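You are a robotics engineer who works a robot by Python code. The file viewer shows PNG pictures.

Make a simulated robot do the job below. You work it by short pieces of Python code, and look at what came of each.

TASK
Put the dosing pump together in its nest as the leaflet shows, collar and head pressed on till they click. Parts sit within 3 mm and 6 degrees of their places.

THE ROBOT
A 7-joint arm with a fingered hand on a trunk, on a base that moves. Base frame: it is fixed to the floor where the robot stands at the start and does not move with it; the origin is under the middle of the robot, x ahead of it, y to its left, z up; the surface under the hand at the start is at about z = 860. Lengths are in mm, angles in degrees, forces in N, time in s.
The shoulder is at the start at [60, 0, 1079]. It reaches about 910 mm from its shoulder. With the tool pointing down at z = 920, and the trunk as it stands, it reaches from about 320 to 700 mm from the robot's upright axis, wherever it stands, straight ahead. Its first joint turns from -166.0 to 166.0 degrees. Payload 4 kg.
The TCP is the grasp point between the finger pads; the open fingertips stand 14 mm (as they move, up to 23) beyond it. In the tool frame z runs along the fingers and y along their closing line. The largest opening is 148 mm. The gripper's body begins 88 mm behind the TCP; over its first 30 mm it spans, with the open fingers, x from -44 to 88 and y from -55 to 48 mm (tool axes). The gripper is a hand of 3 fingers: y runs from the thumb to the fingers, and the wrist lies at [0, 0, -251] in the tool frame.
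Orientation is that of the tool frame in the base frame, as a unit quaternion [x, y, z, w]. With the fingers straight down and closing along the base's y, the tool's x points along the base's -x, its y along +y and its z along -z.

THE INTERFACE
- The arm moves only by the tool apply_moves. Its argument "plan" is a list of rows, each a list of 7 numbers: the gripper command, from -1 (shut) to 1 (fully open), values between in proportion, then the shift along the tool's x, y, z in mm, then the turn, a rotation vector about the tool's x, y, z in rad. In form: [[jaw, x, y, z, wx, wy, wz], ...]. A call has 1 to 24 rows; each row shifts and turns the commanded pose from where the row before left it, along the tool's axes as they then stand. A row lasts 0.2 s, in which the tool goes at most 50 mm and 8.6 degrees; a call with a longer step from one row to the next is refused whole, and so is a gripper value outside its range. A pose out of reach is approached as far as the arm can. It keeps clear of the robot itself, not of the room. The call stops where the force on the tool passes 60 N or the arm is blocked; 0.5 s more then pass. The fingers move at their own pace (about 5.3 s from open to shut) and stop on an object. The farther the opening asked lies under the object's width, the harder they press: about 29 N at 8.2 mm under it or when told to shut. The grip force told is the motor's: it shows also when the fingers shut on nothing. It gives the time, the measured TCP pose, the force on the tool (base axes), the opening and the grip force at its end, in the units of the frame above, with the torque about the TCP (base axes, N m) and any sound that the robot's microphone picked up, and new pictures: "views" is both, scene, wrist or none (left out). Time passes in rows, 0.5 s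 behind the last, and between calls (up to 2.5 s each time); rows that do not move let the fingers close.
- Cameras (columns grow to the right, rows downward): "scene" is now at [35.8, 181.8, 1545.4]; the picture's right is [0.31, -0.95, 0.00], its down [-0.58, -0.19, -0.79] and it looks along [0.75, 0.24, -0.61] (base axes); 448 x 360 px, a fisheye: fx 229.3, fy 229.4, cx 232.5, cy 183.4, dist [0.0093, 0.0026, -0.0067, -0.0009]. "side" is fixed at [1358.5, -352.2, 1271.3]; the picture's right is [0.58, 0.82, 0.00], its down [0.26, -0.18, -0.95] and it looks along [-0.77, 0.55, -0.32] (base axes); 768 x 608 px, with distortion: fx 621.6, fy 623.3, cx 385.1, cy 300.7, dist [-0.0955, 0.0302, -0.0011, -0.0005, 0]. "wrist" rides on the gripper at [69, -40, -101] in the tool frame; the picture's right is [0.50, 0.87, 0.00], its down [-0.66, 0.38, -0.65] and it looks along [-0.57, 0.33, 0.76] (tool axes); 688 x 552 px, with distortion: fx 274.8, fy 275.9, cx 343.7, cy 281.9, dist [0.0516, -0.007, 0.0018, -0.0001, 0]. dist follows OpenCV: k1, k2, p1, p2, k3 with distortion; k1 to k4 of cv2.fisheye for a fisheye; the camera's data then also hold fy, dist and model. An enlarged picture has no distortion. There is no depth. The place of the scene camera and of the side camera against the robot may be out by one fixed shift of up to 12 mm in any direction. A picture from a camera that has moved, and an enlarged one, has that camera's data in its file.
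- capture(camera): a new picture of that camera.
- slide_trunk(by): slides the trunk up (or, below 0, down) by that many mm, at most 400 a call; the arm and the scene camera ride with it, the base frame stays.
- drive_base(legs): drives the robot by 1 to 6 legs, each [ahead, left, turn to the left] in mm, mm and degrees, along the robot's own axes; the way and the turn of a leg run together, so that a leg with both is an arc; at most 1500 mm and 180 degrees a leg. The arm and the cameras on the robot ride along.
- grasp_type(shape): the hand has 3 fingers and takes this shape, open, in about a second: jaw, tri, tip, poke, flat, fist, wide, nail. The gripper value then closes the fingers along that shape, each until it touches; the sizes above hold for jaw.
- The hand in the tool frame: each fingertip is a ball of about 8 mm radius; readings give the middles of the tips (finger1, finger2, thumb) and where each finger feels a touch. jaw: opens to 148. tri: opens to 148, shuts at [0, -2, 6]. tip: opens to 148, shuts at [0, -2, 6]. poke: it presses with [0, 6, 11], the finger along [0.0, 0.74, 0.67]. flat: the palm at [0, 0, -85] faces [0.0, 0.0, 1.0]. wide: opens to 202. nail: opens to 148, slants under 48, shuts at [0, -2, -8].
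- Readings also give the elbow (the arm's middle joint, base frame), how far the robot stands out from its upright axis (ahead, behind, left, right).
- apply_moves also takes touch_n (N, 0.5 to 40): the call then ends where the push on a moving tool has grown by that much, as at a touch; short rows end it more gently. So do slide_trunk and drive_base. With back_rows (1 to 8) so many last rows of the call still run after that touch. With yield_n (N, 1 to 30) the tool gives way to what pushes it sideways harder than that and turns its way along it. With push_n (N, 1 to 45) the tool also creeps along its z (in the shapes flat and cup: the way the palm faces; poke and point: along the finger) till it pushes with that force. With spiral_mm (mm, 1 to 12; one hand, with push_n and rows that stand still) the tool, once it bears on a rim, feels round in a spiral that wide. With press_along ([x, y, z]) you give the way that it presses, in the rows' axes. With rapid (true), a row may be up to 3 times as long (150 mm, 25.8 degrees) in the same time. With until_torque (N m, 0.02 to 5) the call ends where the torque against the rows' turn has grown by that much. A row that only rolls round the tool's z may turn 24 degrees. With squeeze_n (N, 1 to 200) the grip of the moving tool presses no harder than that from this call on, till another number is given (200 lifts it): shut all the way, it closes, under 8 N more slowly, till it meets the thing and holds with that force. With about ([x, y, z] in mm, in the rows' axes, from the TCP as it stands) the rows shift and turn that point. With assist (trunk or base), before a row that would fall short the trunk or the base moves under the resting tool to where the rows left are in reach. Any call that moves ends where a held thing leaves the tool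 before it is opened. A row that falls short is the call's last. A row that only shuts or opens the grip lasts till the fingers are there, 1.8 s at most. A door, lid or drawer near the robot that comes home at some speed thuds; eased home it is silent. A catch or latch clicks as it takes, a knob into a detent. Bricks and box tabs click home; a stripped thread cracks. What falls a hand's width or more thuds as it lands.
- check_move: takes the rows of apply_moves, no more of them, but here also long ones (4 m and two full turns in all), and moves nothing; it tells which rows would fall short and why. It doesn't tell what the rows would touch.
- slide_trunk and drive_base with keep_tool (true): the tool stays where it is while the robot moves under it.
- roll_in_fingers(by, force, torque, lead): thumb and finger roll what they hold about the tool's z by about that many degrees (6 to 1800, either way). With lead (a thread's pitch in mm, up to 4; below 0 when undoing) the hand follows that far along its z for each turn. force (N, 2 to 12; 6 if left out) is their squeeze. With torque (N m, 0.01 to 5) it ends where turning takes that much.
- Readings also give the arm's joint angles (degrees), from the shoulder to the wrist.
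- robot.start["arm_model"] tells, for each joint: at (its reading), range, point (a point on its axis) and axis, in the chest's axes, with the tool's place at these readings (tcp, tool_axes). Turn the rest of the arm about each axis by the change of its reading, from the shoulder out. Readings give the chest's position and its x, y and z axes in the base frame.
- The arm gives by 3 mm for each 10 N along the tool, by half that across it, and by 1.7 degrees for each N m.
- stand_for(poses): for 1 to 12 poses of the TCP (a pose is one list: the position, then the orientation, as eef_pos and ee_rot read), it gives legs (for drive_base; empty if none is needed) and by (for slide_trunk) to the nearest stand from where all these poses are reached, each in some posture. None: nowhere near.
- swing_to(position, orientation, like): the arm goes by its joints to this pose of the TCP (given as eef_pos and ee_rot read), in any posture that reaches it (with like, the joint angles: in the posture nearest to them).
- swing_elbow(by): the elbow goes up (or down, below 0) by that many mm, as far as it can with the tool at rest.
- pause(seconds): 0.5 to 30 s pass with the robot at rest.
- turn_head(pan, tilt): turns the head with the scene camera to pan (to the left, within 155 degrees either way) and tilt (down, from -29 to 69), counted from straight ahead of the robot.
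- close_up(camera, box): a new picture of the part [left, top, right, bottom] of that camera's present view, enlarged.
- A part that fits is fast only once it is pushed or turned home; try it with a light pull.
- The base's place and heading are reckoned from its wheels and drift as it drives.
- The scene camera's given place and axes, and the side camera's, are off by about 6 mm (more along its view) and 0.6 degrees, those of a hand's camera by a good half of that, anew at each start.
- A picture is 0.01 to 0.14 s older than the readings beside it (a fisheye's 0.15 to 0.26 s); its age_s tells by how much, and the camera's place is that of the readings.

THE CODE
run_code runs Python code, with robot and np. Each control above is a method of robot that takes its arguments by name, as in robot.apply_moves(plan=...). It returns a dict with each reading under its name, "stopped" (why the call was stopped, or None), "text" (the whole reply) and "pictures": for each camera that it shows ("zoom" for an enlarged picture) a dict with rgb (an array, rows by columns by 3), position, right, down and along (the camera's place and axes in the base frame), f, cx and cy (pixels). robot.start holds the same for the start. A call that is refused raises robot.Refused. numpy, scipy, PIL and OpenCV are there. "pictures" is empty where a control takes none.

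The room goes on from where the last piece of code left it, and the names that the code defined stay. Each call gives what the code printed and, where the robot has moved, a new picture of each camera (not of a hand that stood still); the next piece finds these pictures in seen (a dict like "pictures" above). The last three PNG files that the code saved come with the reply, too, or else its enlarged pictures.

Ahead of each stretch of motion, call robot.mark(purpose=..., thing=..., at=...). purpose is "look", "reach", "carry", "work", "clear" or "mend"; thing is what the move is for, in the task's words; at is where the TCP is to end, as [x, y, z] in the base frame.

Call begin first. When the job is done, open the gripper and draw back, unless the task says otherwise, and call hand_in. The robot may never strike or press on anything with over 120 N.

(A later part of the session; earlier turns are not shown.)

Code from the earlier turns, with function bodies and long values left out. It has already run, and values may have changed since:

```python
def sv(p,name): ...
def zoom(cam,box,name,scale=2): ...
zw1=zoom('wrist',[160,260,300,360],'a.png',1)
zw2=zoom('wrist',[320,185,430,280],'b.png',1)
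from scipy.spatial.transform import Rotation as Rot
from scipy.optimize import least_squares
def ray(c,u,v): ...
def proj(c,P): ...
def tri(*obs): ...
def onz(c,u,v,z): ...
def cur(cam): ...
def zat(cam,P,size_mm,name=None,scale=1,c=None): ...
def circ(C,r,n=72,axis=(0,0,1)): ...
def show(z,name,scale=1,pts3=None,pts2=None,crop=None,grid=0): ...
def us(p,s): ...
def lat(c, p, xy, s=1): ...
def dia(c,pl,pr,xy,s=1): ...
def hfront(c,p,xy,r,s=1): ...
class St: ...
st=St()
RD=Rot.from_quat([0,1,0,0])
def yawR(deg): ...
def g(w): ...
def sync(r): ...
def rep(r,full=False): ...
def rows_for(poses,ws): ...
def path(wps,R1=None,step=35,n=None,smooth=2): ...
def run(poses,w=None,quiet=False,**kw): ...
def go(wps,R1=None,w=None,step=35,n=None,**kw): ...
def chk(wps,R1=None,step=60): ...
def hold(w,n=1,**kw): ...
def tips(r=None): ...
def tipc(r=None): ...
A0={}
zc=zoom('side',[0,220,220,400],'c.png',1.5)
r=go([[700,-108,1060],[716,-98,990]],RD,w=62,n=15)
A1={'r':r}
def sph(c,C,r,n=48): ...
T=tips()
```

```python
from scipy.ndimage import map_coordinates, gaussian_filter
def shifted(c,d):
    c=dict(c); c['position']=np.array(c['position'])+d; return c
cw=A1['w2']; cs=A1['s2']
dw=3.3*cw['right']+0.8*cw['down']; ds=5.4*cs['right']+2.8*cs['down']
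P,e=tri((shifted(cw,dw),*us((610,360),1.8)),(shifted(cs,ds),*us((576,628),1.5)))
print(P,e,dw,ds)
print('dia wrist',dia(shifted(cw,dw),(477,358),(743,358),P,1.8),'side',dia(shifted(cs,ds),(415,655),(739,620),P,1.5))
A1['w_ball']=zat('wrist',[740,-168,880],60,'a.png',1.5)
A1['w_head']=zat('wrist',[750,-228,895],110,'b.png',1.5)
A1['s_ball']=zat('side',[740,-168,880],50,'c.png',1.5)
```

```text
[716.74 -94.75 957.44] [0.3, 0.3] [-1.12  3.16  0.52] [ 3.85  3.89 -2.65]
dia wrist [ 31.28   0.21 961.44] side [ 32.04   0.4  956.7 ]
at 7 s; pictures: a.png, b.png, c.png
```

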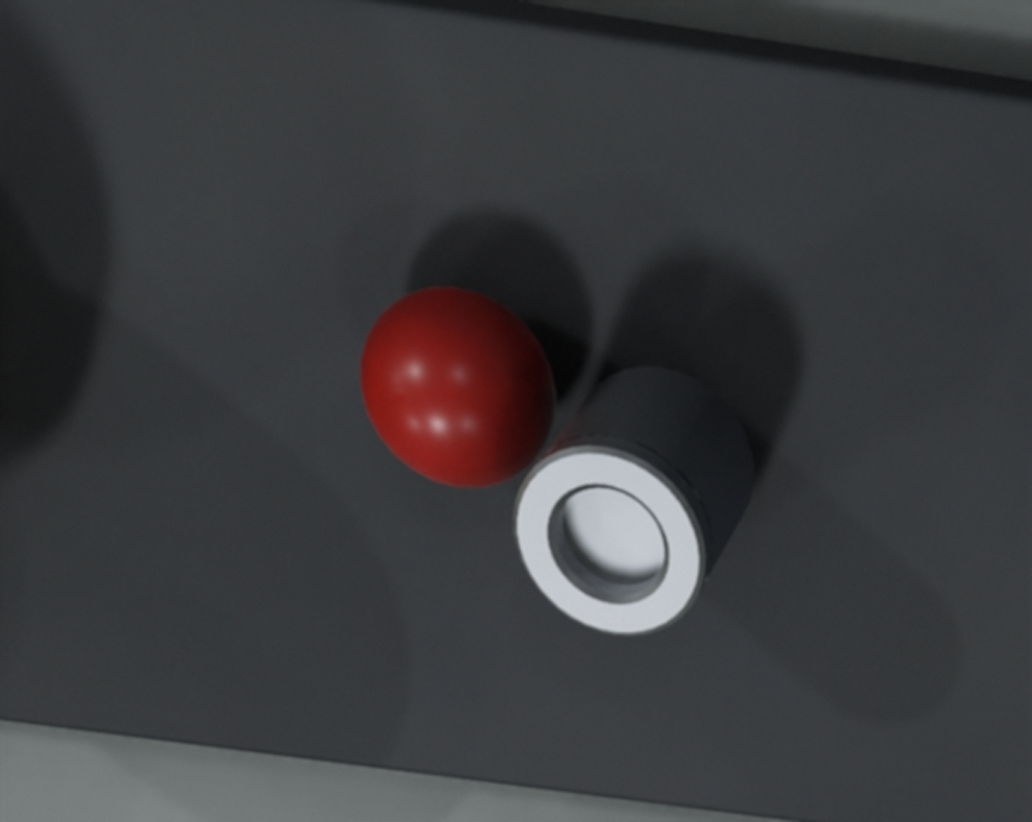

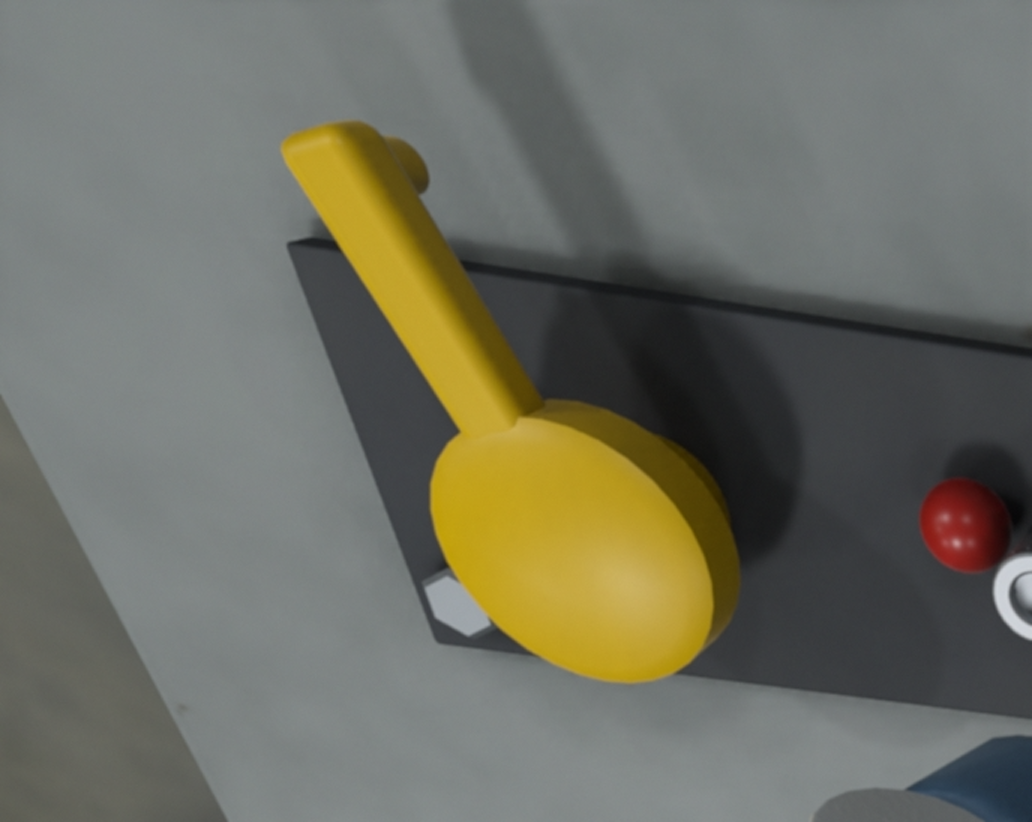

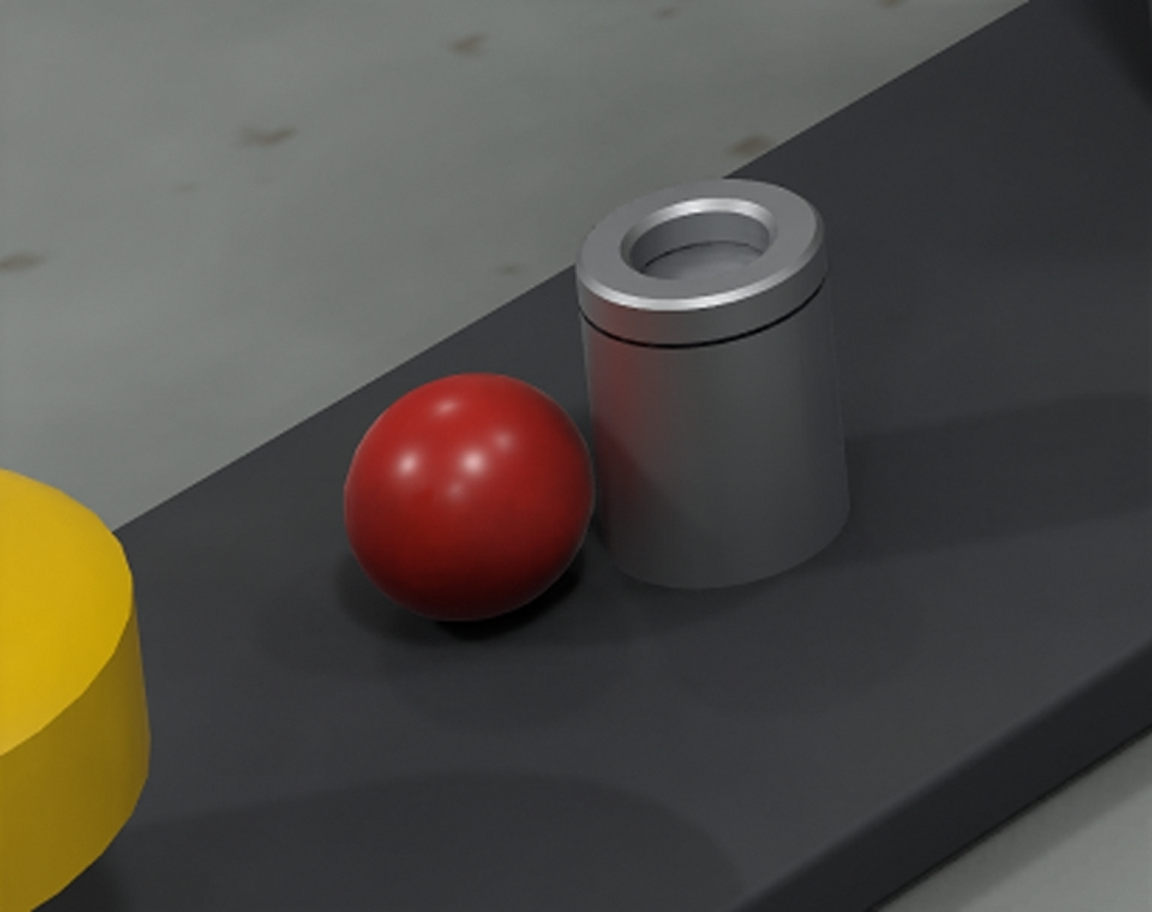

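```python
robot.mark(purpose='reach',thing='pump body',at=[716.7,-94.8,951])
r=go([[716.7,-94.8,972],[716.7,-94.8,951]],w=44,n=4)
r=hold(0,2,squeeze_n=14)
print(tipc())
A2={'r':r}
A2['w']=zat('wrist',[716.7,-94.8,945],80,'a.png',1.5)
A2['s']=zat('side',[716,-98,940],100,'b.png',1.5)
```

```text
clock: 7.9 | eef_pos: [716.8, -96.5, 951.3] | ee_rot: [0.0, 1.0, 0.0, 0.0] | contact_force: [0.4, 0.5, 0.2] | gripper_width: 40.8 | gripper_force: 0.0 | fingertips: [[18.9, 10.8, 2.5], [-20.7, 11.7, 4.1], [0.0, -25.5, 4.3]] | joint angles: [-25.1, 61.2, -42.4, 62.0, 39.0, 69.8, -104.3] | joints allow a turn about the tool's z of: [280.0, -100.0] | trunk travel left (down, up): [-583.0, 7.0]
cmd [716.7 -94.8 951. ] err [ 0.1 -1.7  0.3] [0. 0. 0.]
clock: 9.4 | eef_pos: [716.8, -96.5, 951.5] | ee_rot: [0.0, 1.0, 0.0, 0.0] | contact_force: [-0.8, -0.4, 0.9] | mean force: [-0.26, 0.07, 0.21] | gripper_width: 28.0 | gripper_force: 13.6 | fingertips: [[17.7, 11.2, 5.4], [-18.8, 10.8, 5.5], [-0.4, -19.8, 6.0]] | touch: [[13.8, 7.8, 4.6], [-15.3, 7.8, 4.7], [-0.7, -14.5, 4.2]] | joint angles: [-25.1, 61.2, -42.4, 62.0, 39.0, 69.8, -104.3] | joints allow a turn about the tool's z of: [280.0, -100.0] | trunk travel left (down, up): [-583.0, 7.0]
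cmd [716.7 -94.8 951. ] err [ 0.1 -1.7  0.5] [0. 0. 0.]
(array([-0.44,  1.01]), np.float64(20.80771556524889))
at 9 s; pictures: scene, wrist, side, a.png, b.png
```

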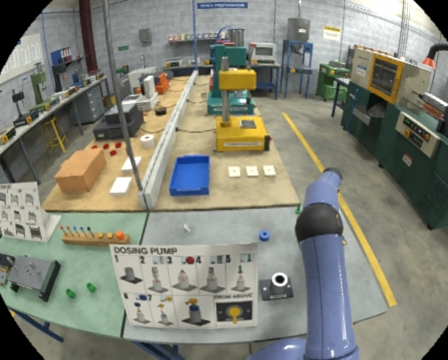

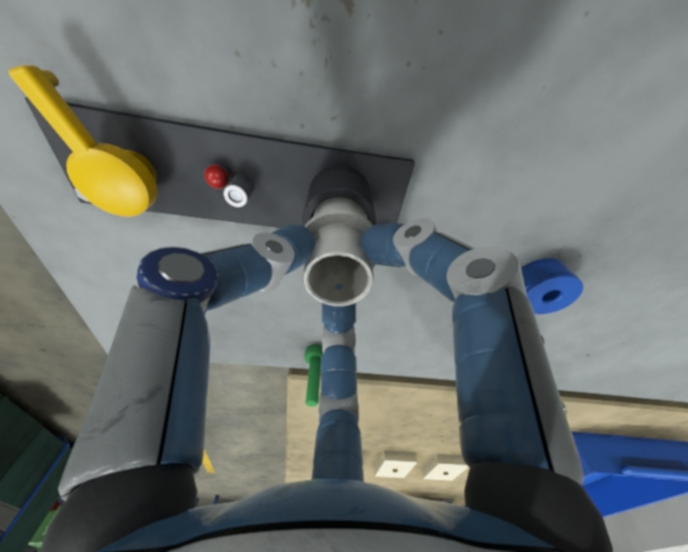

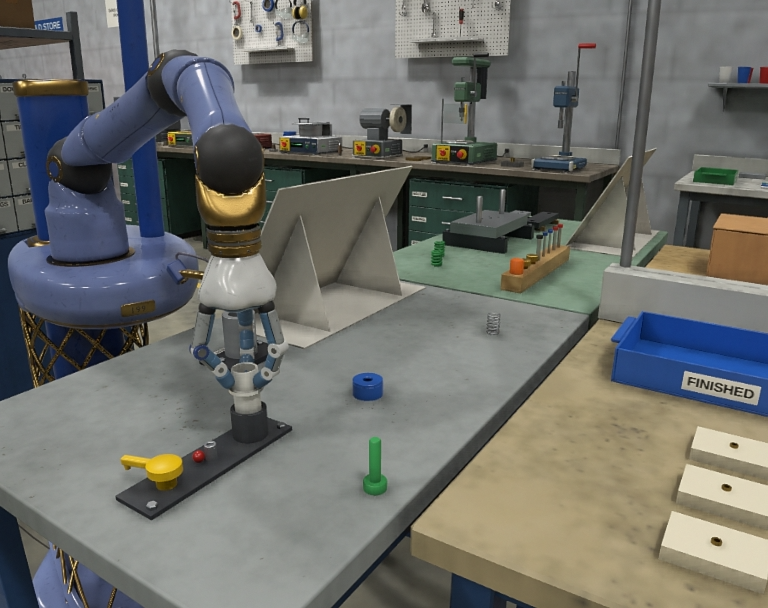

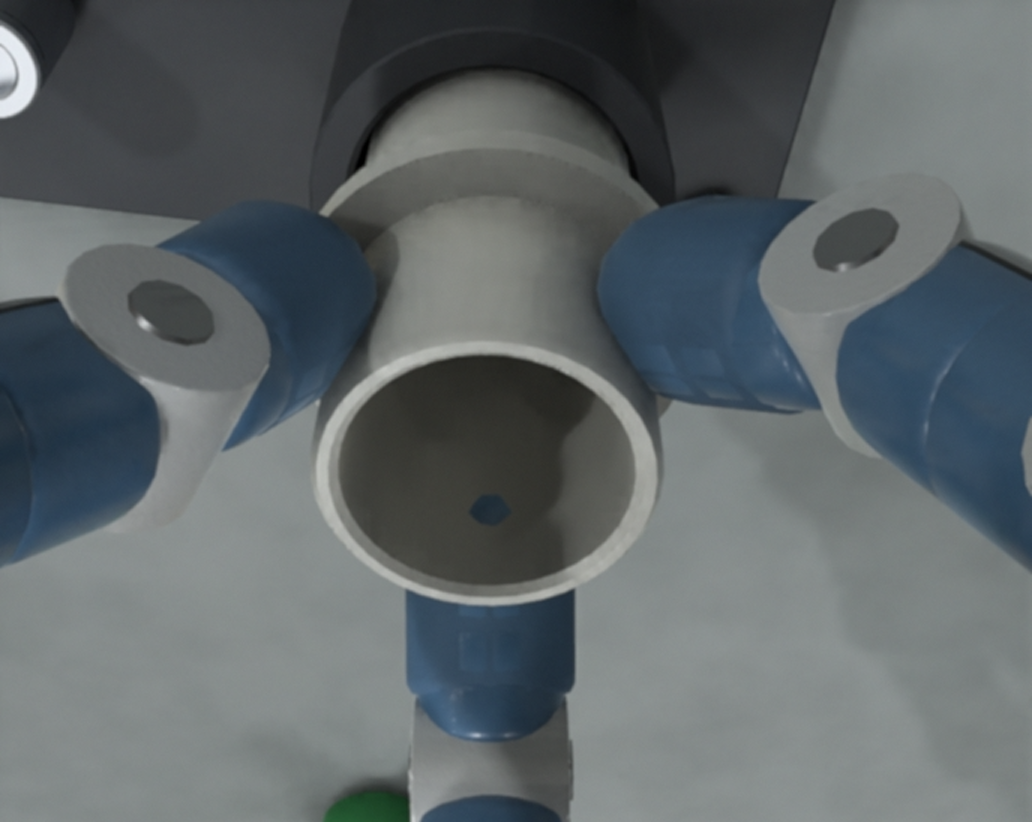

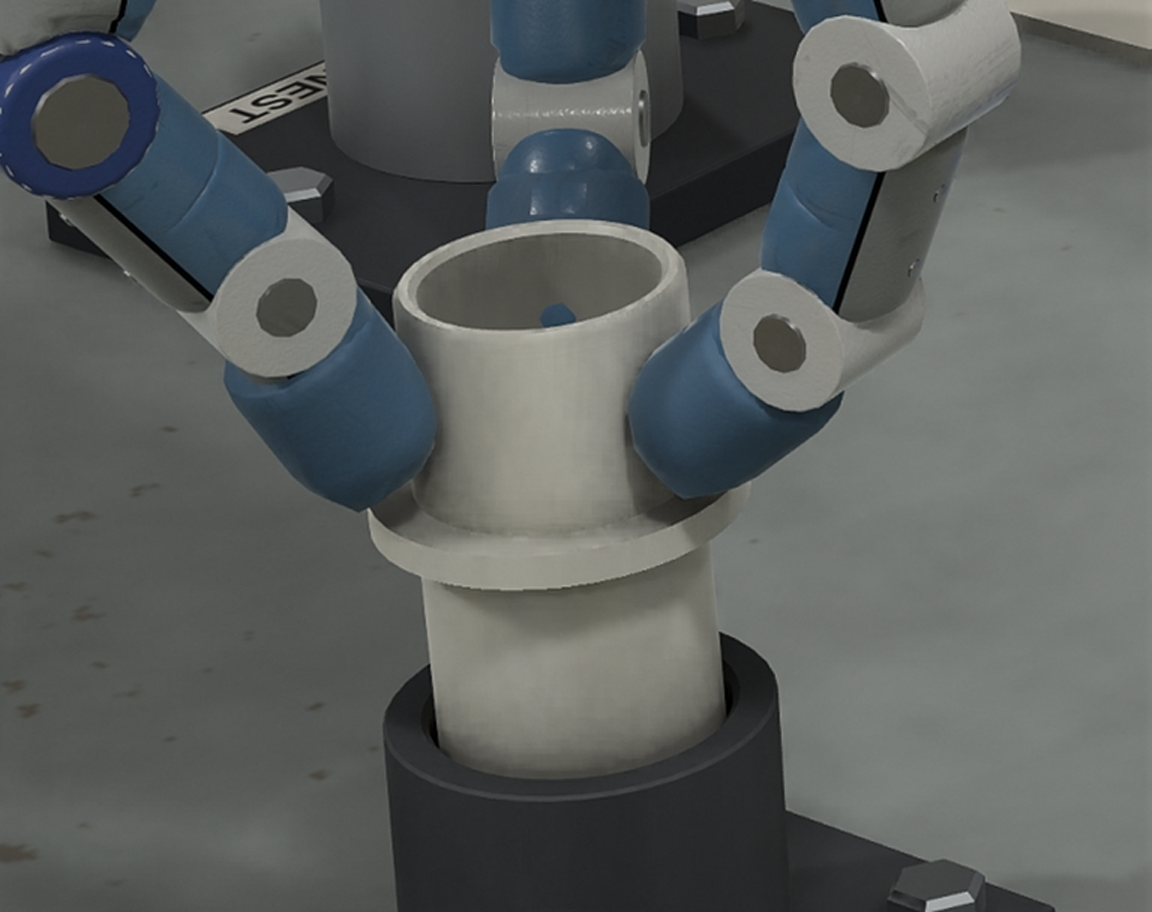

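```python
robot.mark(purpose='carry',thing='pump body',at=[476,-5,960])
ps=[(st.p+[0,0,k],RD) for k in (6,16,30,48)]
p0=st.p.copy(); st.p=ps[-1][0]
ps+=path([[716.7,-94.8,1045],[500,-14,1045],[476,-5.2,1030]],RD,step=35); st.p=p0
r=run(ps)
print(tipc())
A3={'r':r}
A3['w']=zat('wrist',[476,-5,975],130,'a.png',1.5)
A3['s']=zat('side',[474,-8,985],125,'b.png',1.5)
A3['c']=zat('scene',[476,-5,970],120,'c.png',2)
```

```text
clock: 12.8 | eef_pos: [477.1, -5.0, 1029.4] | ee_rot: [0.001, 1.0, 0.0, 0.0] | contact_force: [0.1, -0.6, -1.0] | gripper_width: 28.0 | gripper_force: 13.6 | fingertips: [[17.7, 11.2, 5.4], [-18.8, 10.8, 5.5], [-0.4, -19.8, 6.0]] | touch: [[14.0, 8.4, 5.0], [-14.8, 8.0, 4.7], [-1.4, -14.9, 5.0]] | joint angles: [-69.7, 23.3, -56.9, 116.5, 24.5, 52.9, -90.2] | joints allow a turn about the tool's z of: [300.0, -100.0] | trunk travel left (down, up): [-583.0, 7.0]
cmd [ 476.    -5.2 1030. ] err [ 1.1  0.2 -0.6] [ 0.    0.   -0.11]
(array([-0.44,  1.01]), np.float64(20.80771556524889))
at 13 s; pictures: scene, wrist, side, a.png, b.png, c.png
```

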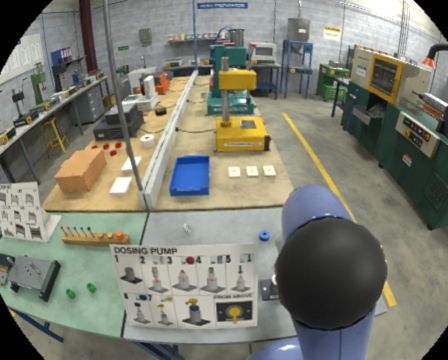

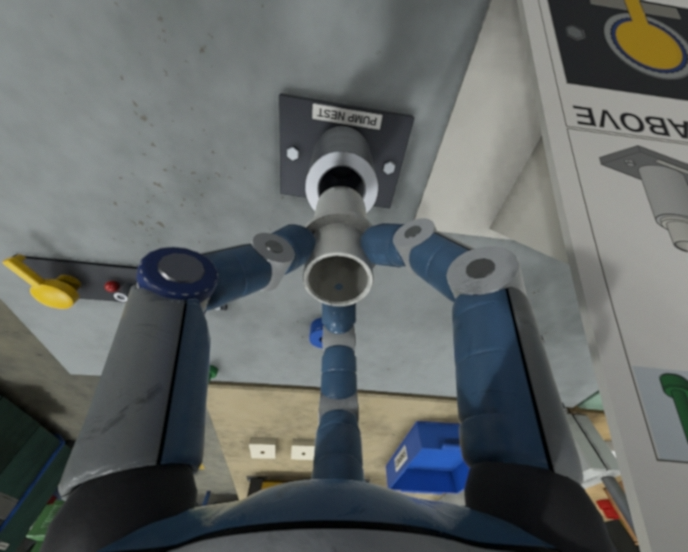

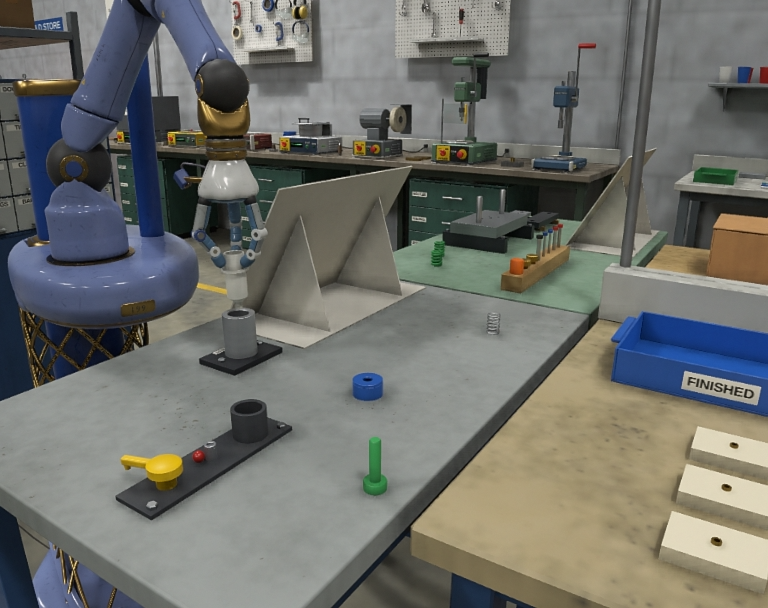

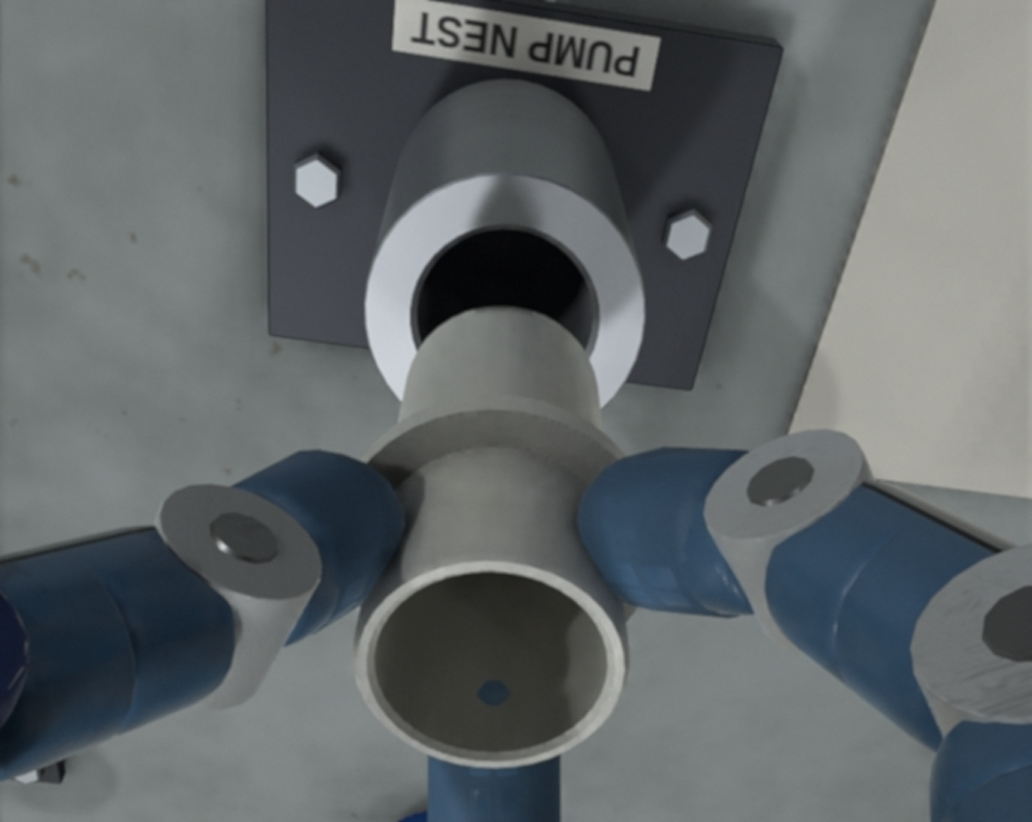

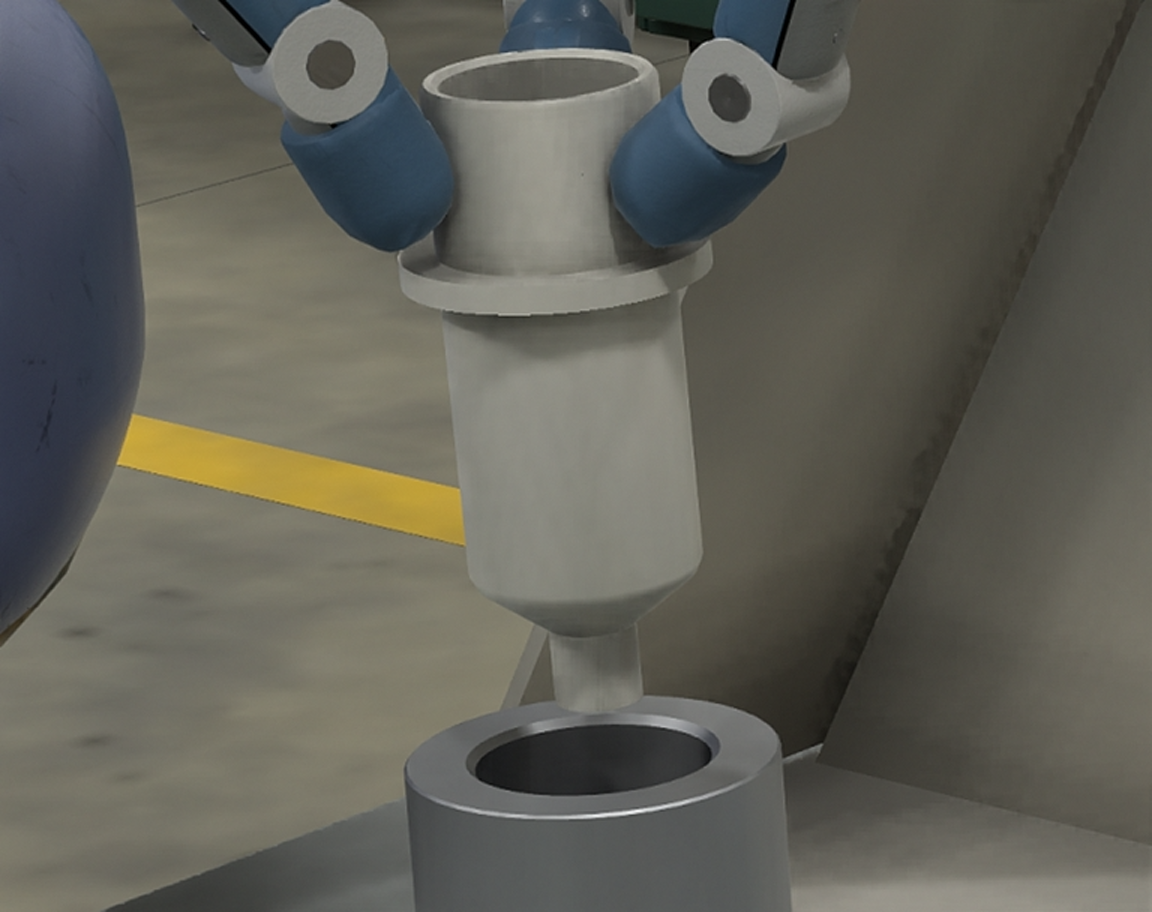

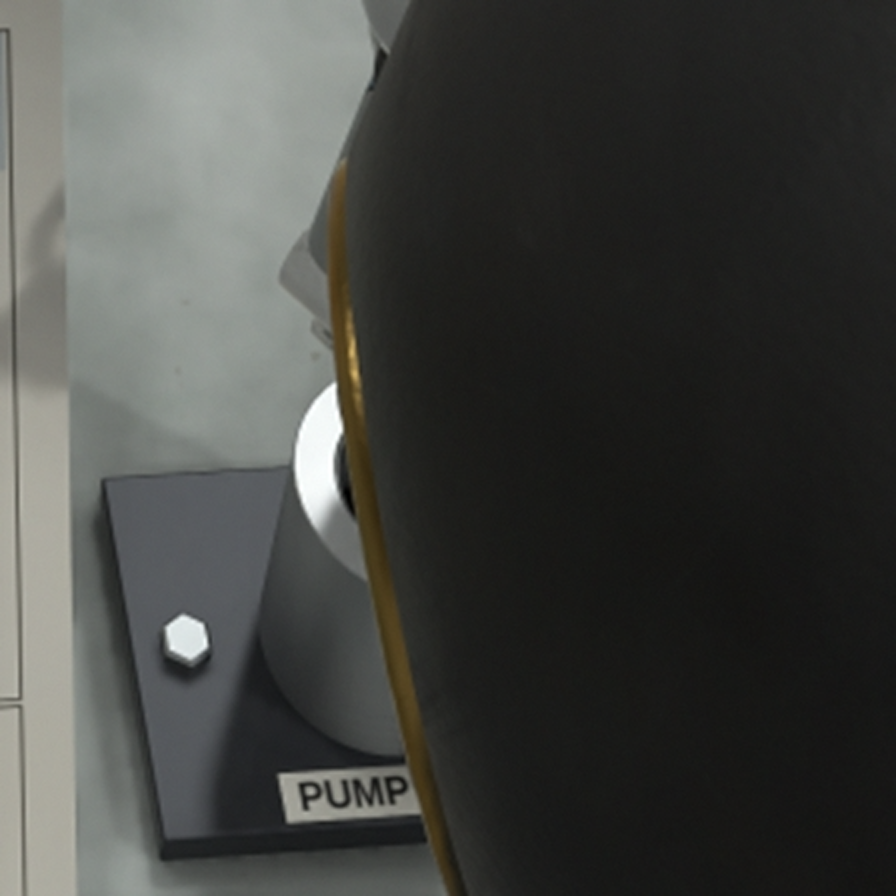

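```python
dw_t=RD.inv().apply(dw)
def W(c,r=None):
    R=Rot.from_matrix(np.array([c['right'],c['down'],c['along']]).T)
    return shifted(c,3.3*c['right']+0.8*c['down'])
def Sd(c): return shifted(c,ds)
def edges(c,P3,search=6,sig=1.0,closed=True,mask=None,minmag=3):
    uv=proj(c,P3); t=np.roll(uv,-1,0)-np.roll(uv,1,0) if closed else np.gradient(uv,axis=0)
    nrm=np.c_[t[:,1],-t[:,0]]; nrm/=np.linalg.norm(nrm,axis=1)[:,None]
    im=[gaussian_filter(c['rgb'][...,k].astype(float),sig) for k in range(3)]
    s=np.arange(-search,search+.01,.2); out=[]; H,Wd=im[0].shape
    for i,(p,n) in enumerate(zip(uv,nrm)):
        if mask is not None and not mask[i]: continue
        q=p+np.outer(s,n)
        if q.min()<1 or q[:,0].max()>Wd-2 or q[:,1].max()>H-2: continue
        v=np.array([map_coordinates(k,[q[:,1],q[:,0]],order=1) for k in im])
        gm=gaussian_filter(np.linalg.norm(np.gradient(v,.2,axis=1),axis=0),3); j=gm.argmax()
        if 1<j<len(s)-2 and gm[j]>minmag: out.append(q[j])
    return np.array(out)
def cres(c,uv,C,r,axis=(0,0,1)):
    q=proj(c,circ(C,r,360,axis)); d=((uv[:,None]-q[None])**2).sum(2); j=d.argmin(1)
    t=np.roll(q,-1,0)[j]-np.roll(q,1,0)[j]; n=np.c_[t[:,1],-t[:,0]]; n/=np.linalg.norm(n,axis=1)[:,None]
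    return ((uv-q[j])*n).sum(1)
def amask(c,C,rng,n=120):
    # angles counted from the direction toward the camera (degrees); rng list of (lo,hi) on |angle|
    if rng is None: return None
    d=c['position']-np.array(C); a0=np.degrees(np.arctan2(d[1],d[0])); a=(np.arange(n)*360/n-a0+180)%360-180
    m=np.zeros(n,bool)
    for lo,hi in rng: m|=(np.abs(a)>=lo)&(np.abs(a)<=hi)
    return m
def fitc(views,C,r,free='xyz',searches=(10,5,3),name=None,verbose=True):
    p=dict(x=C[0],y=C[1],z=C[2],r=r)
    for s in searches:
        C=[p['x'],p['y'],p['z']]
        E=[edges(c,circ(C,p['r'],120),s,mask=amask(c,C,rng)) for c,rng in views]
        def f(v):
            q=dict(p); q.update(zip(free,v))
            return np.concatenate([cres(c,e,[q['x'],q['y'],q['z']],q['r']) for (c,_),e in zip(views,E) if len(e)])
        o=least_squares(f,[p[k] for k in free],loss='cauchy',f_scale=max(.7,s/5),diff_step=1e-5); p.update(zip(free,o.x))
    C=np.array([p['x'],p['y'],p['z']])
    if verbose: print('fit',C,round(p['r'],2),'med res',round(float(np.median(np.abs(o.fun))),2),len(o.fun))
    if name:
        for (c,_),e,nm in zip(views,E,name): show(c,nm,1.5,pts3=[circ(C,p['r'],60)],pts2=e)
    return C,p['r']
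cw=W(A3['w']);cs=Sd(A3['s'])
Pn,e=tri((cw,*us((505,310),1.5)),(cs,*us((593,756),1.5)));print('nest',Pn,e)
Pb,e=tri((cw,*us((491,668),1.5)),(cs,*us((540,75),1.5)));print('top',Pb,e)
Pn,_=fitc([(cw,[(0,120)]),(cs,[(0,160)])],Pn,25.6,'xyzr',name=['a.png','b.png'])
print('side: nest',dia(cs,(409,850),(787,840),Pn,1.5),'neck',dia(cs,(421,95),(660,80),Pn,1.5),'barrel hi',dia(cs,(444,330),(682,320),Pn,1.5),'lo',dia(cs,(467,560),(702,545),Pn,1.5),'noz',dia(cs,(555,690),(643,685),Pn,1.5))
print('wrist: nest',dia(cw,(365,305),(645,310),Pn,1.5),'top',dia(cw,(354,660),(628,662),Pn,1.5),'barrel',dia(cw,(402,400),(598,400),Pn,1.5))
```

```text
nest [475.23  -3.94 937.62] [0.1, 0.1]
top [ 477.58   -4.1  1037.08] [0.4, 0.4]
fit [476.9   -3.27 938.13] 25.88 med res 0.43 151
side: nest [ 51.89  -1.21 925.03] neck [  31.75   -0.87 1034.96] barrel hi [  31.92   -0.41 1001.26] lo [ 31.93   0.03 968.24] noz [ 12.03   0.48 948.21]
wrist: nest [ 50.68  -0.16 951.68] top [  31.29    0.72 1040.14] barrel [ 31.41   0.36 976.39]
at 13 s; pictures: a.png, b.png
```

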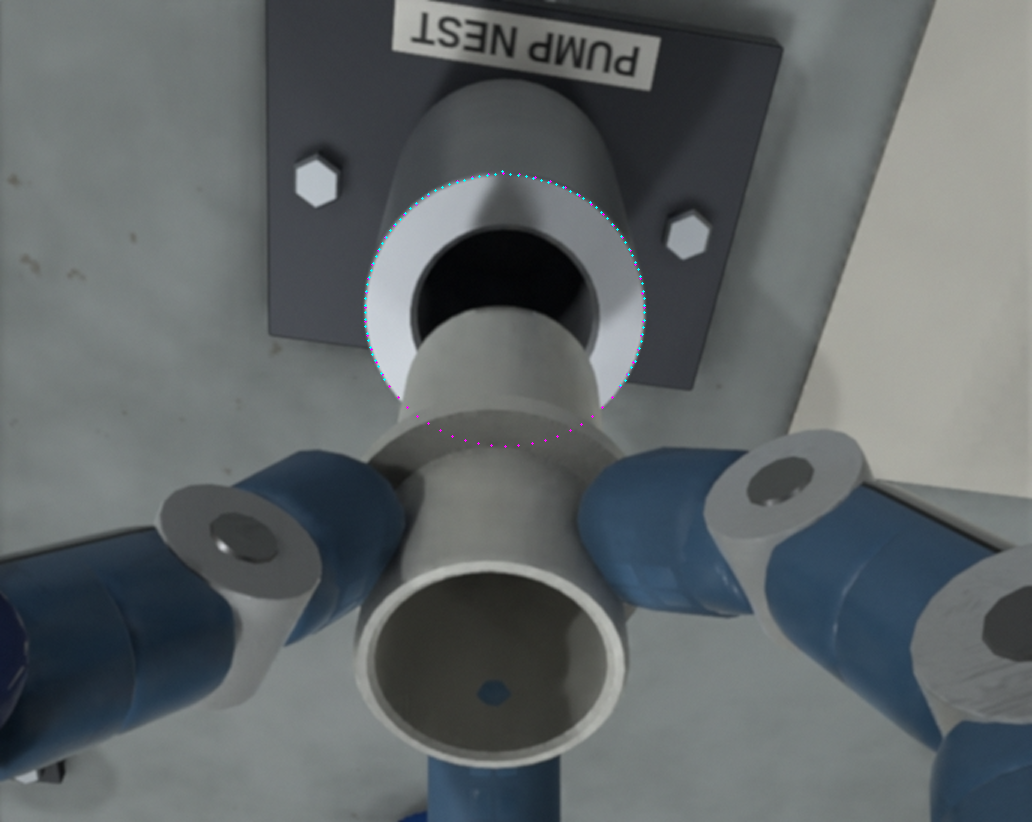

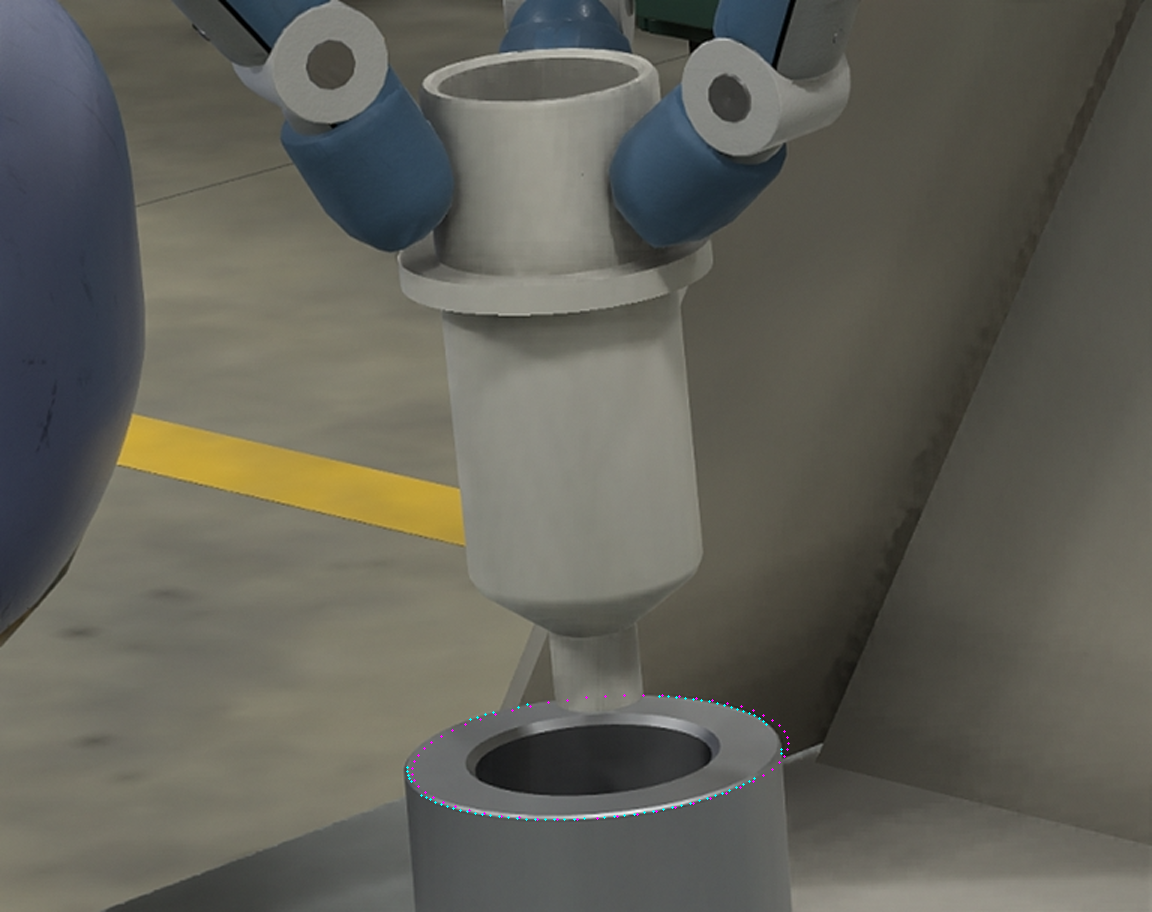

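```python
robot.mark(purpose='carry',thing='pump body',at=[475.6,-5.9,958])
r=go([[475.4,-6.1,1008]],n=2,quiet=True)
r=go([[475.4,-6.1,995],[475.9,-5.7,954]],step=5,touch_n=6)
print(tipc())
A4={'r':r}
A4['w']=zat('wrist',[476,-5,955],90,'a.png',1.5)
A4['s']=zat('side',[474,-8,955],90,'b.png',1.5)
```

```text
stopped: stopped in row 4: the force on the tool changed by as much as was asked; the commanded pose now lies on the row's line, as far along as the tool got
clock: 14.8 | eef_pos: [473.7, -7.7, 1002.5] | ee_rot: [0.001, 1.0, 0.0, 0.0] | contact_force: [0.1, -0.1, 1.7] | gripper_width: 28.4 | gripper_force: 14.1 | fingertips: [[18.0, 10.5, 4.4], [-18.8, 10.8, 5.5], [0.6, -20.5, 5.0]] | touch: [[14.5, 8.1, 5.5], [-13.4, 8.0, 5.3], [-1.5, -14.9, 5.6]] | joint angles: [-66.4, 25.6, -53.4, 118.6, 27.5, 48.8, -93.0] | joints allow a turn about the tool's z of: [300.0, -100.0] | trunk travel left (down, up): [-584.0, 6.0] | stopped in row 4: the force on the tool changed by as much as was asked; the commanded pose now lies on the row's line, as far along as the tool got
cmd [ 473.7   -7.7 1002.5] err [0. 0. 0.] [0. 0. 0.]
(array([-0.48,  0.49]), np.float64(21.018910982458028))
at 15 s; pictures: scene, wrist, side, a.png, b.png
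```

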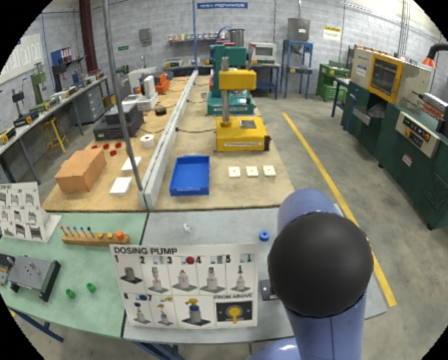

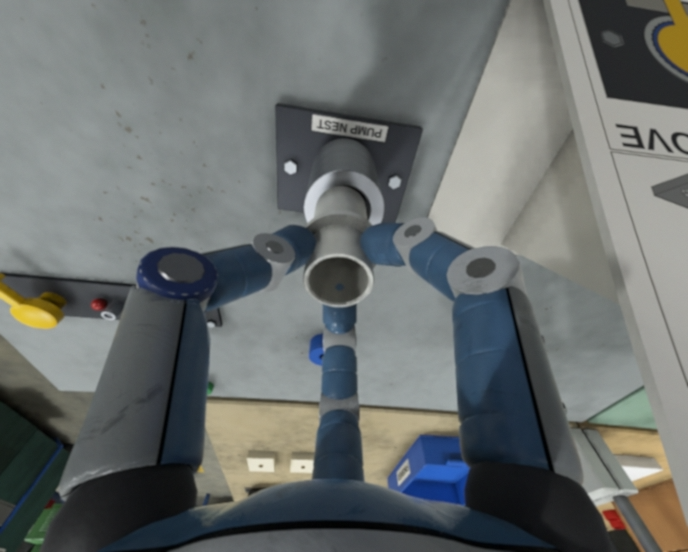

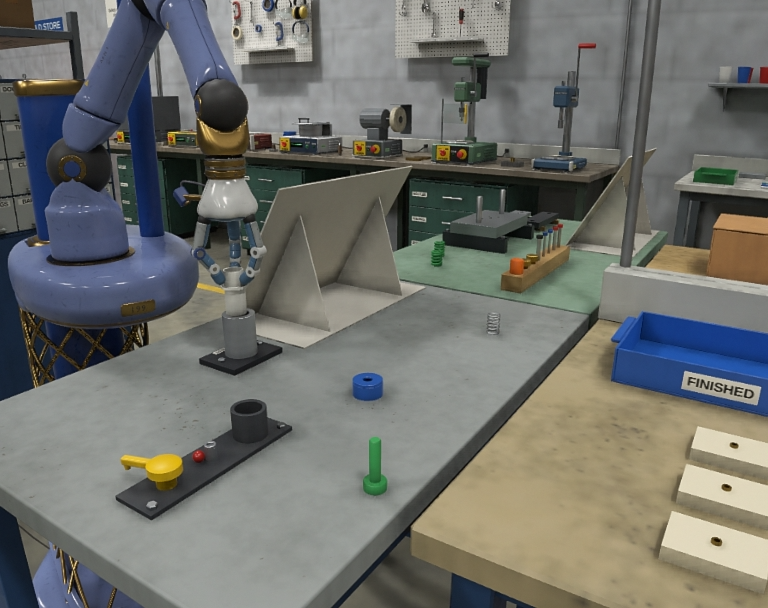

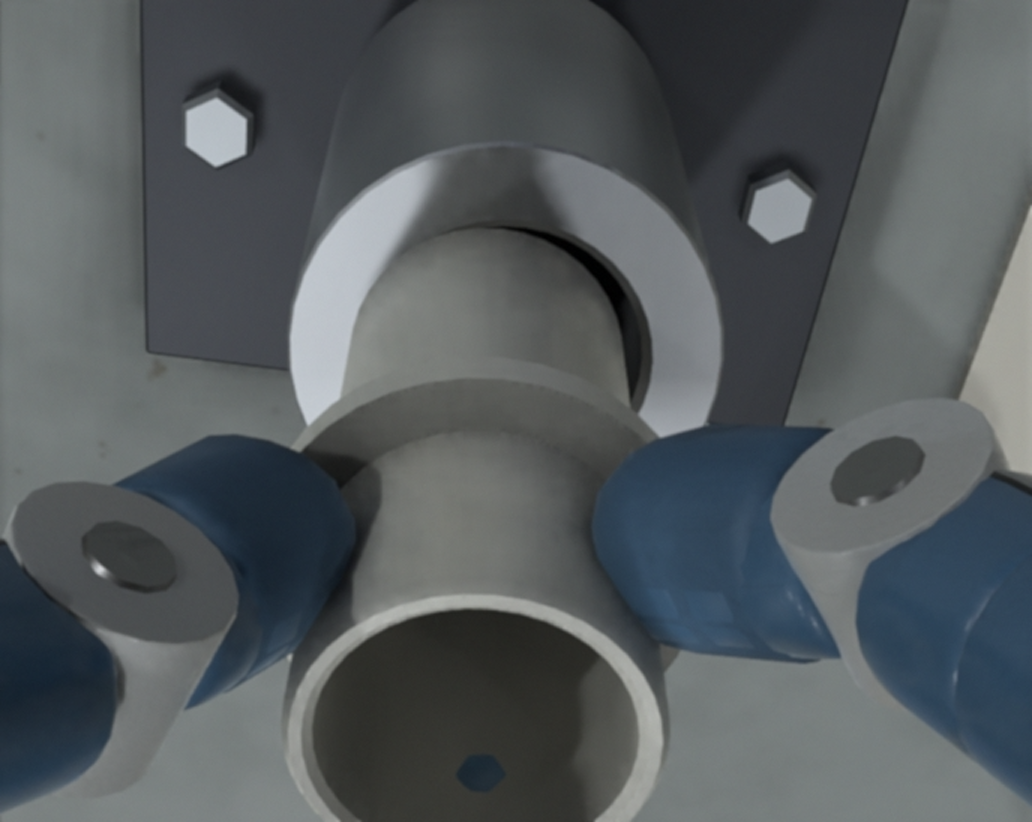

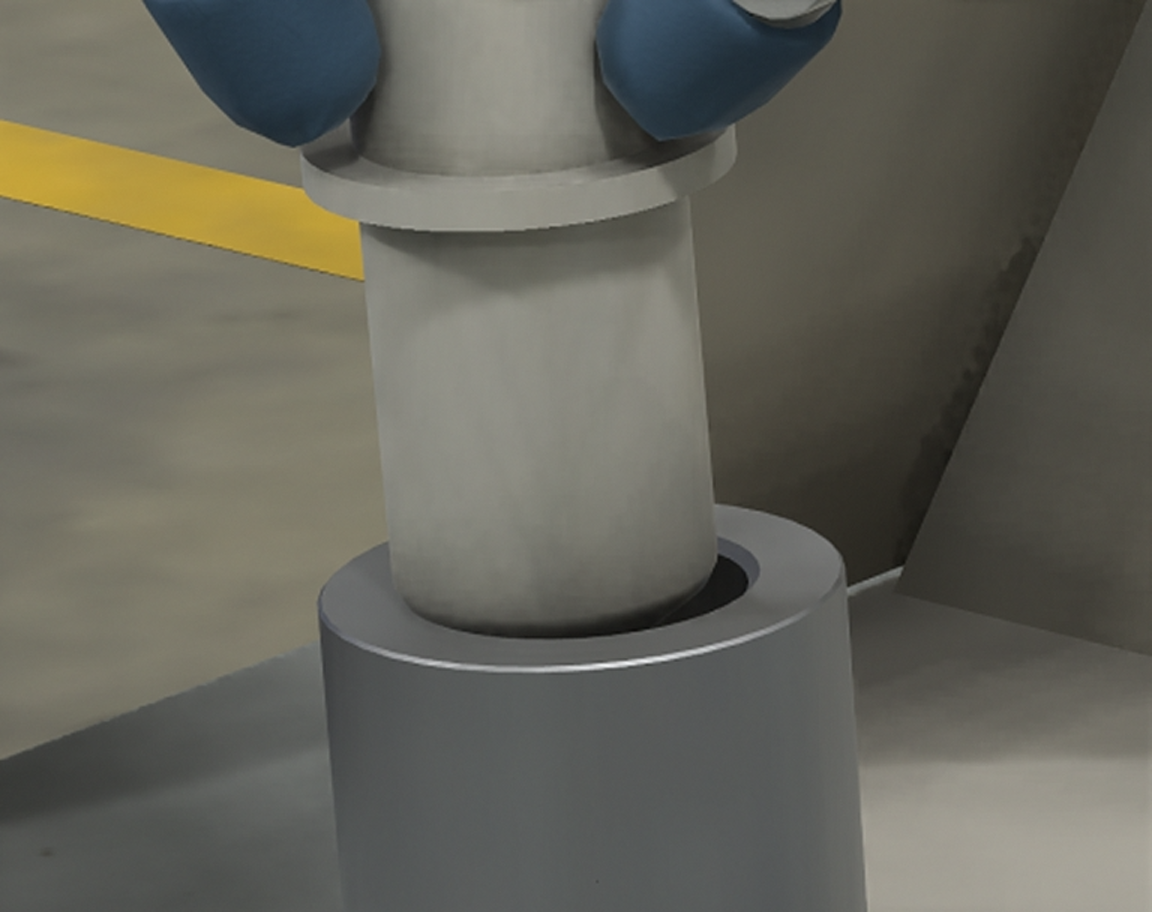

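```python
cw=W(A4['w']);cs=Sd(A4['s'])
def hdir(c,P):
    h=(np.array(P)-c['position'])[:2]; h/=np.linalg.norm(h); return np.array([h[1],-h[0]])
def solve2(c1,l1,c2,l2,P): return np.linalg.solve(np.array([hdir(c1,P),hdir(c2,P)]),[l1,l2])
a=dia(cs,(327,700),(854,690),Pn,1.5);b=dia(cs,(388,540),(716,520),Pn,1.5);b2_=dia(cs,(362,240),(691,220),Pn,1.5)
print(a,b,b2_)
c_=dia(cw,(289,345),(724,350),Pn,1.5);d_=dia(cw,(348,350),(624,350),Pn,1.5);e_=dia(cw,(283,730),(669,735),Pn,1.5)
print(c_,d_,e_)
print('barrel off',solve2(cs,b[1]-a[1],cw,d_[1]-c_[1],Pn),'top off',solve2(cs,b2_[1]-a[1],cw,e_[1]-c_[1],Pn))
print(robot.check_move(plan=[[-1,0,0,0,0,0,0]])['text'], tips())
```

```text
[ 51.64  -0.97 926.53] [ 32.03  -3.53 944.25] [ 31.79  -3.64 975.82]
[ 49.7   -0.93 953.28] [ 32.35   1.28 944.96] [  31.73    1.44 1012.73]
barrel off [-0.23 -2.66] top off [-0.16 -2.81]
every row is in reach
fingertips at the last pose, as now bent (base frame): [[458.0, 3.0, 999.0], [495.0, 3.0, 999.0], [476.0, -27.0, 999.0]] [[455.72   2.84 998.1 ]
 [492.52   3.06 997.  ]
 [473.06 -28.2  997.5 ]]
at 15 s; pictures: scene, wrist, side
```

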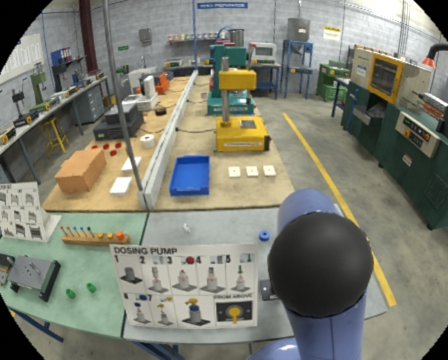

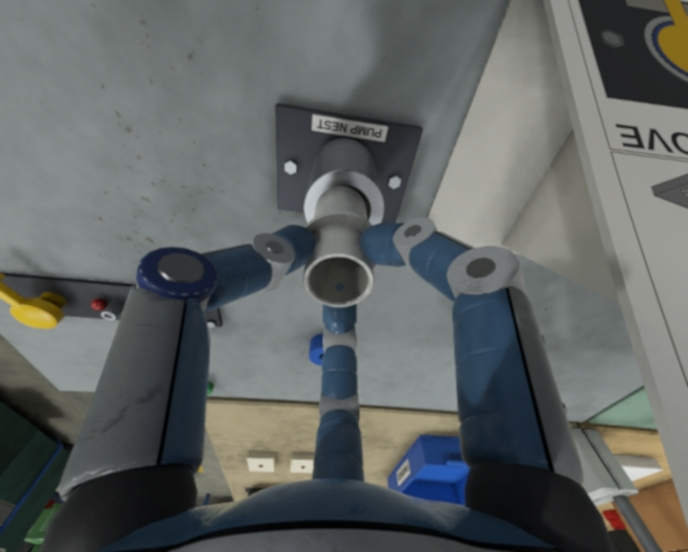

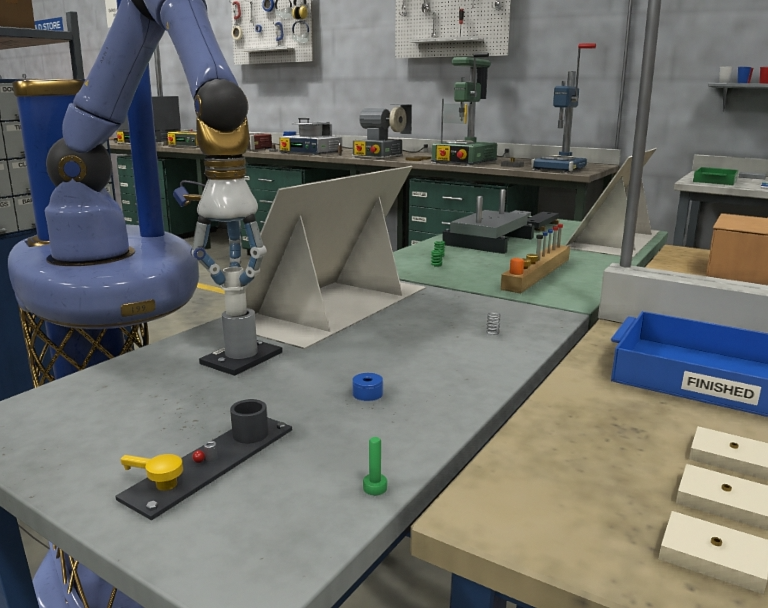

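```python
p=st.p.copy()
ps=[(p+[0.2,2.6,0],st.R),(p+[0.2,2.6,-2],st.R)]+[(p+[0.2,2.6,-k],st.R) for k in range(5,50,4)]
r=run(ps,touch_n=6)
print(tipc())
A5={'r':r}
A5['w']=zat('wrist',[476,-5,955],90,'a.png',1.5)
A5['s']=zat('side',[474,-8,955],90,'b.png',1.5)
```

```text
stopped: stopped in row 14: the force on the tool changed by as much as was asked; the commanded pose now lies on the row's line, as far along as the tool got
clock: 18.3 | eef_pos: [475.6, -4.0, 959.1] | ee_rot: [0.001, 1.0, 0.0, 0.0] | contact_force: [-0.9, 1.1, 2.6] | gripper_width: 28.9 | gripper_force: 13.8 | fingertips: [[17.7, 11.6, 5.0], [-18.8, 10.8, 5.5], [0.6, -20.5, 5.0]] | touch: [[13.9, 7.4, 6.2], [-13.5, 8.4, 4.8], [-1.4, -15.3, 5.0]] | joint angles: [-61.2, 30.4, -47.0, 120.3, 32.9, 42.9, -96.9] | joints allow a turn about the tool's z of: [300.0, -160.0] | trunk travel left (down, up): [-584.0, 6.0] | stopped in row 14: the force on the tool changed by as much as was asked; the commanded pose now lies on the row's line, as far along as the tool got
cmd [475.6  -4.  959.1] err [0. 0. 0.] [0. 0. 0.]
(array([-0.32,  0.59]), np.float64(21.113395295035005))
at 18 s; pictures: scene, wrist, side, a.png, b.png
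```

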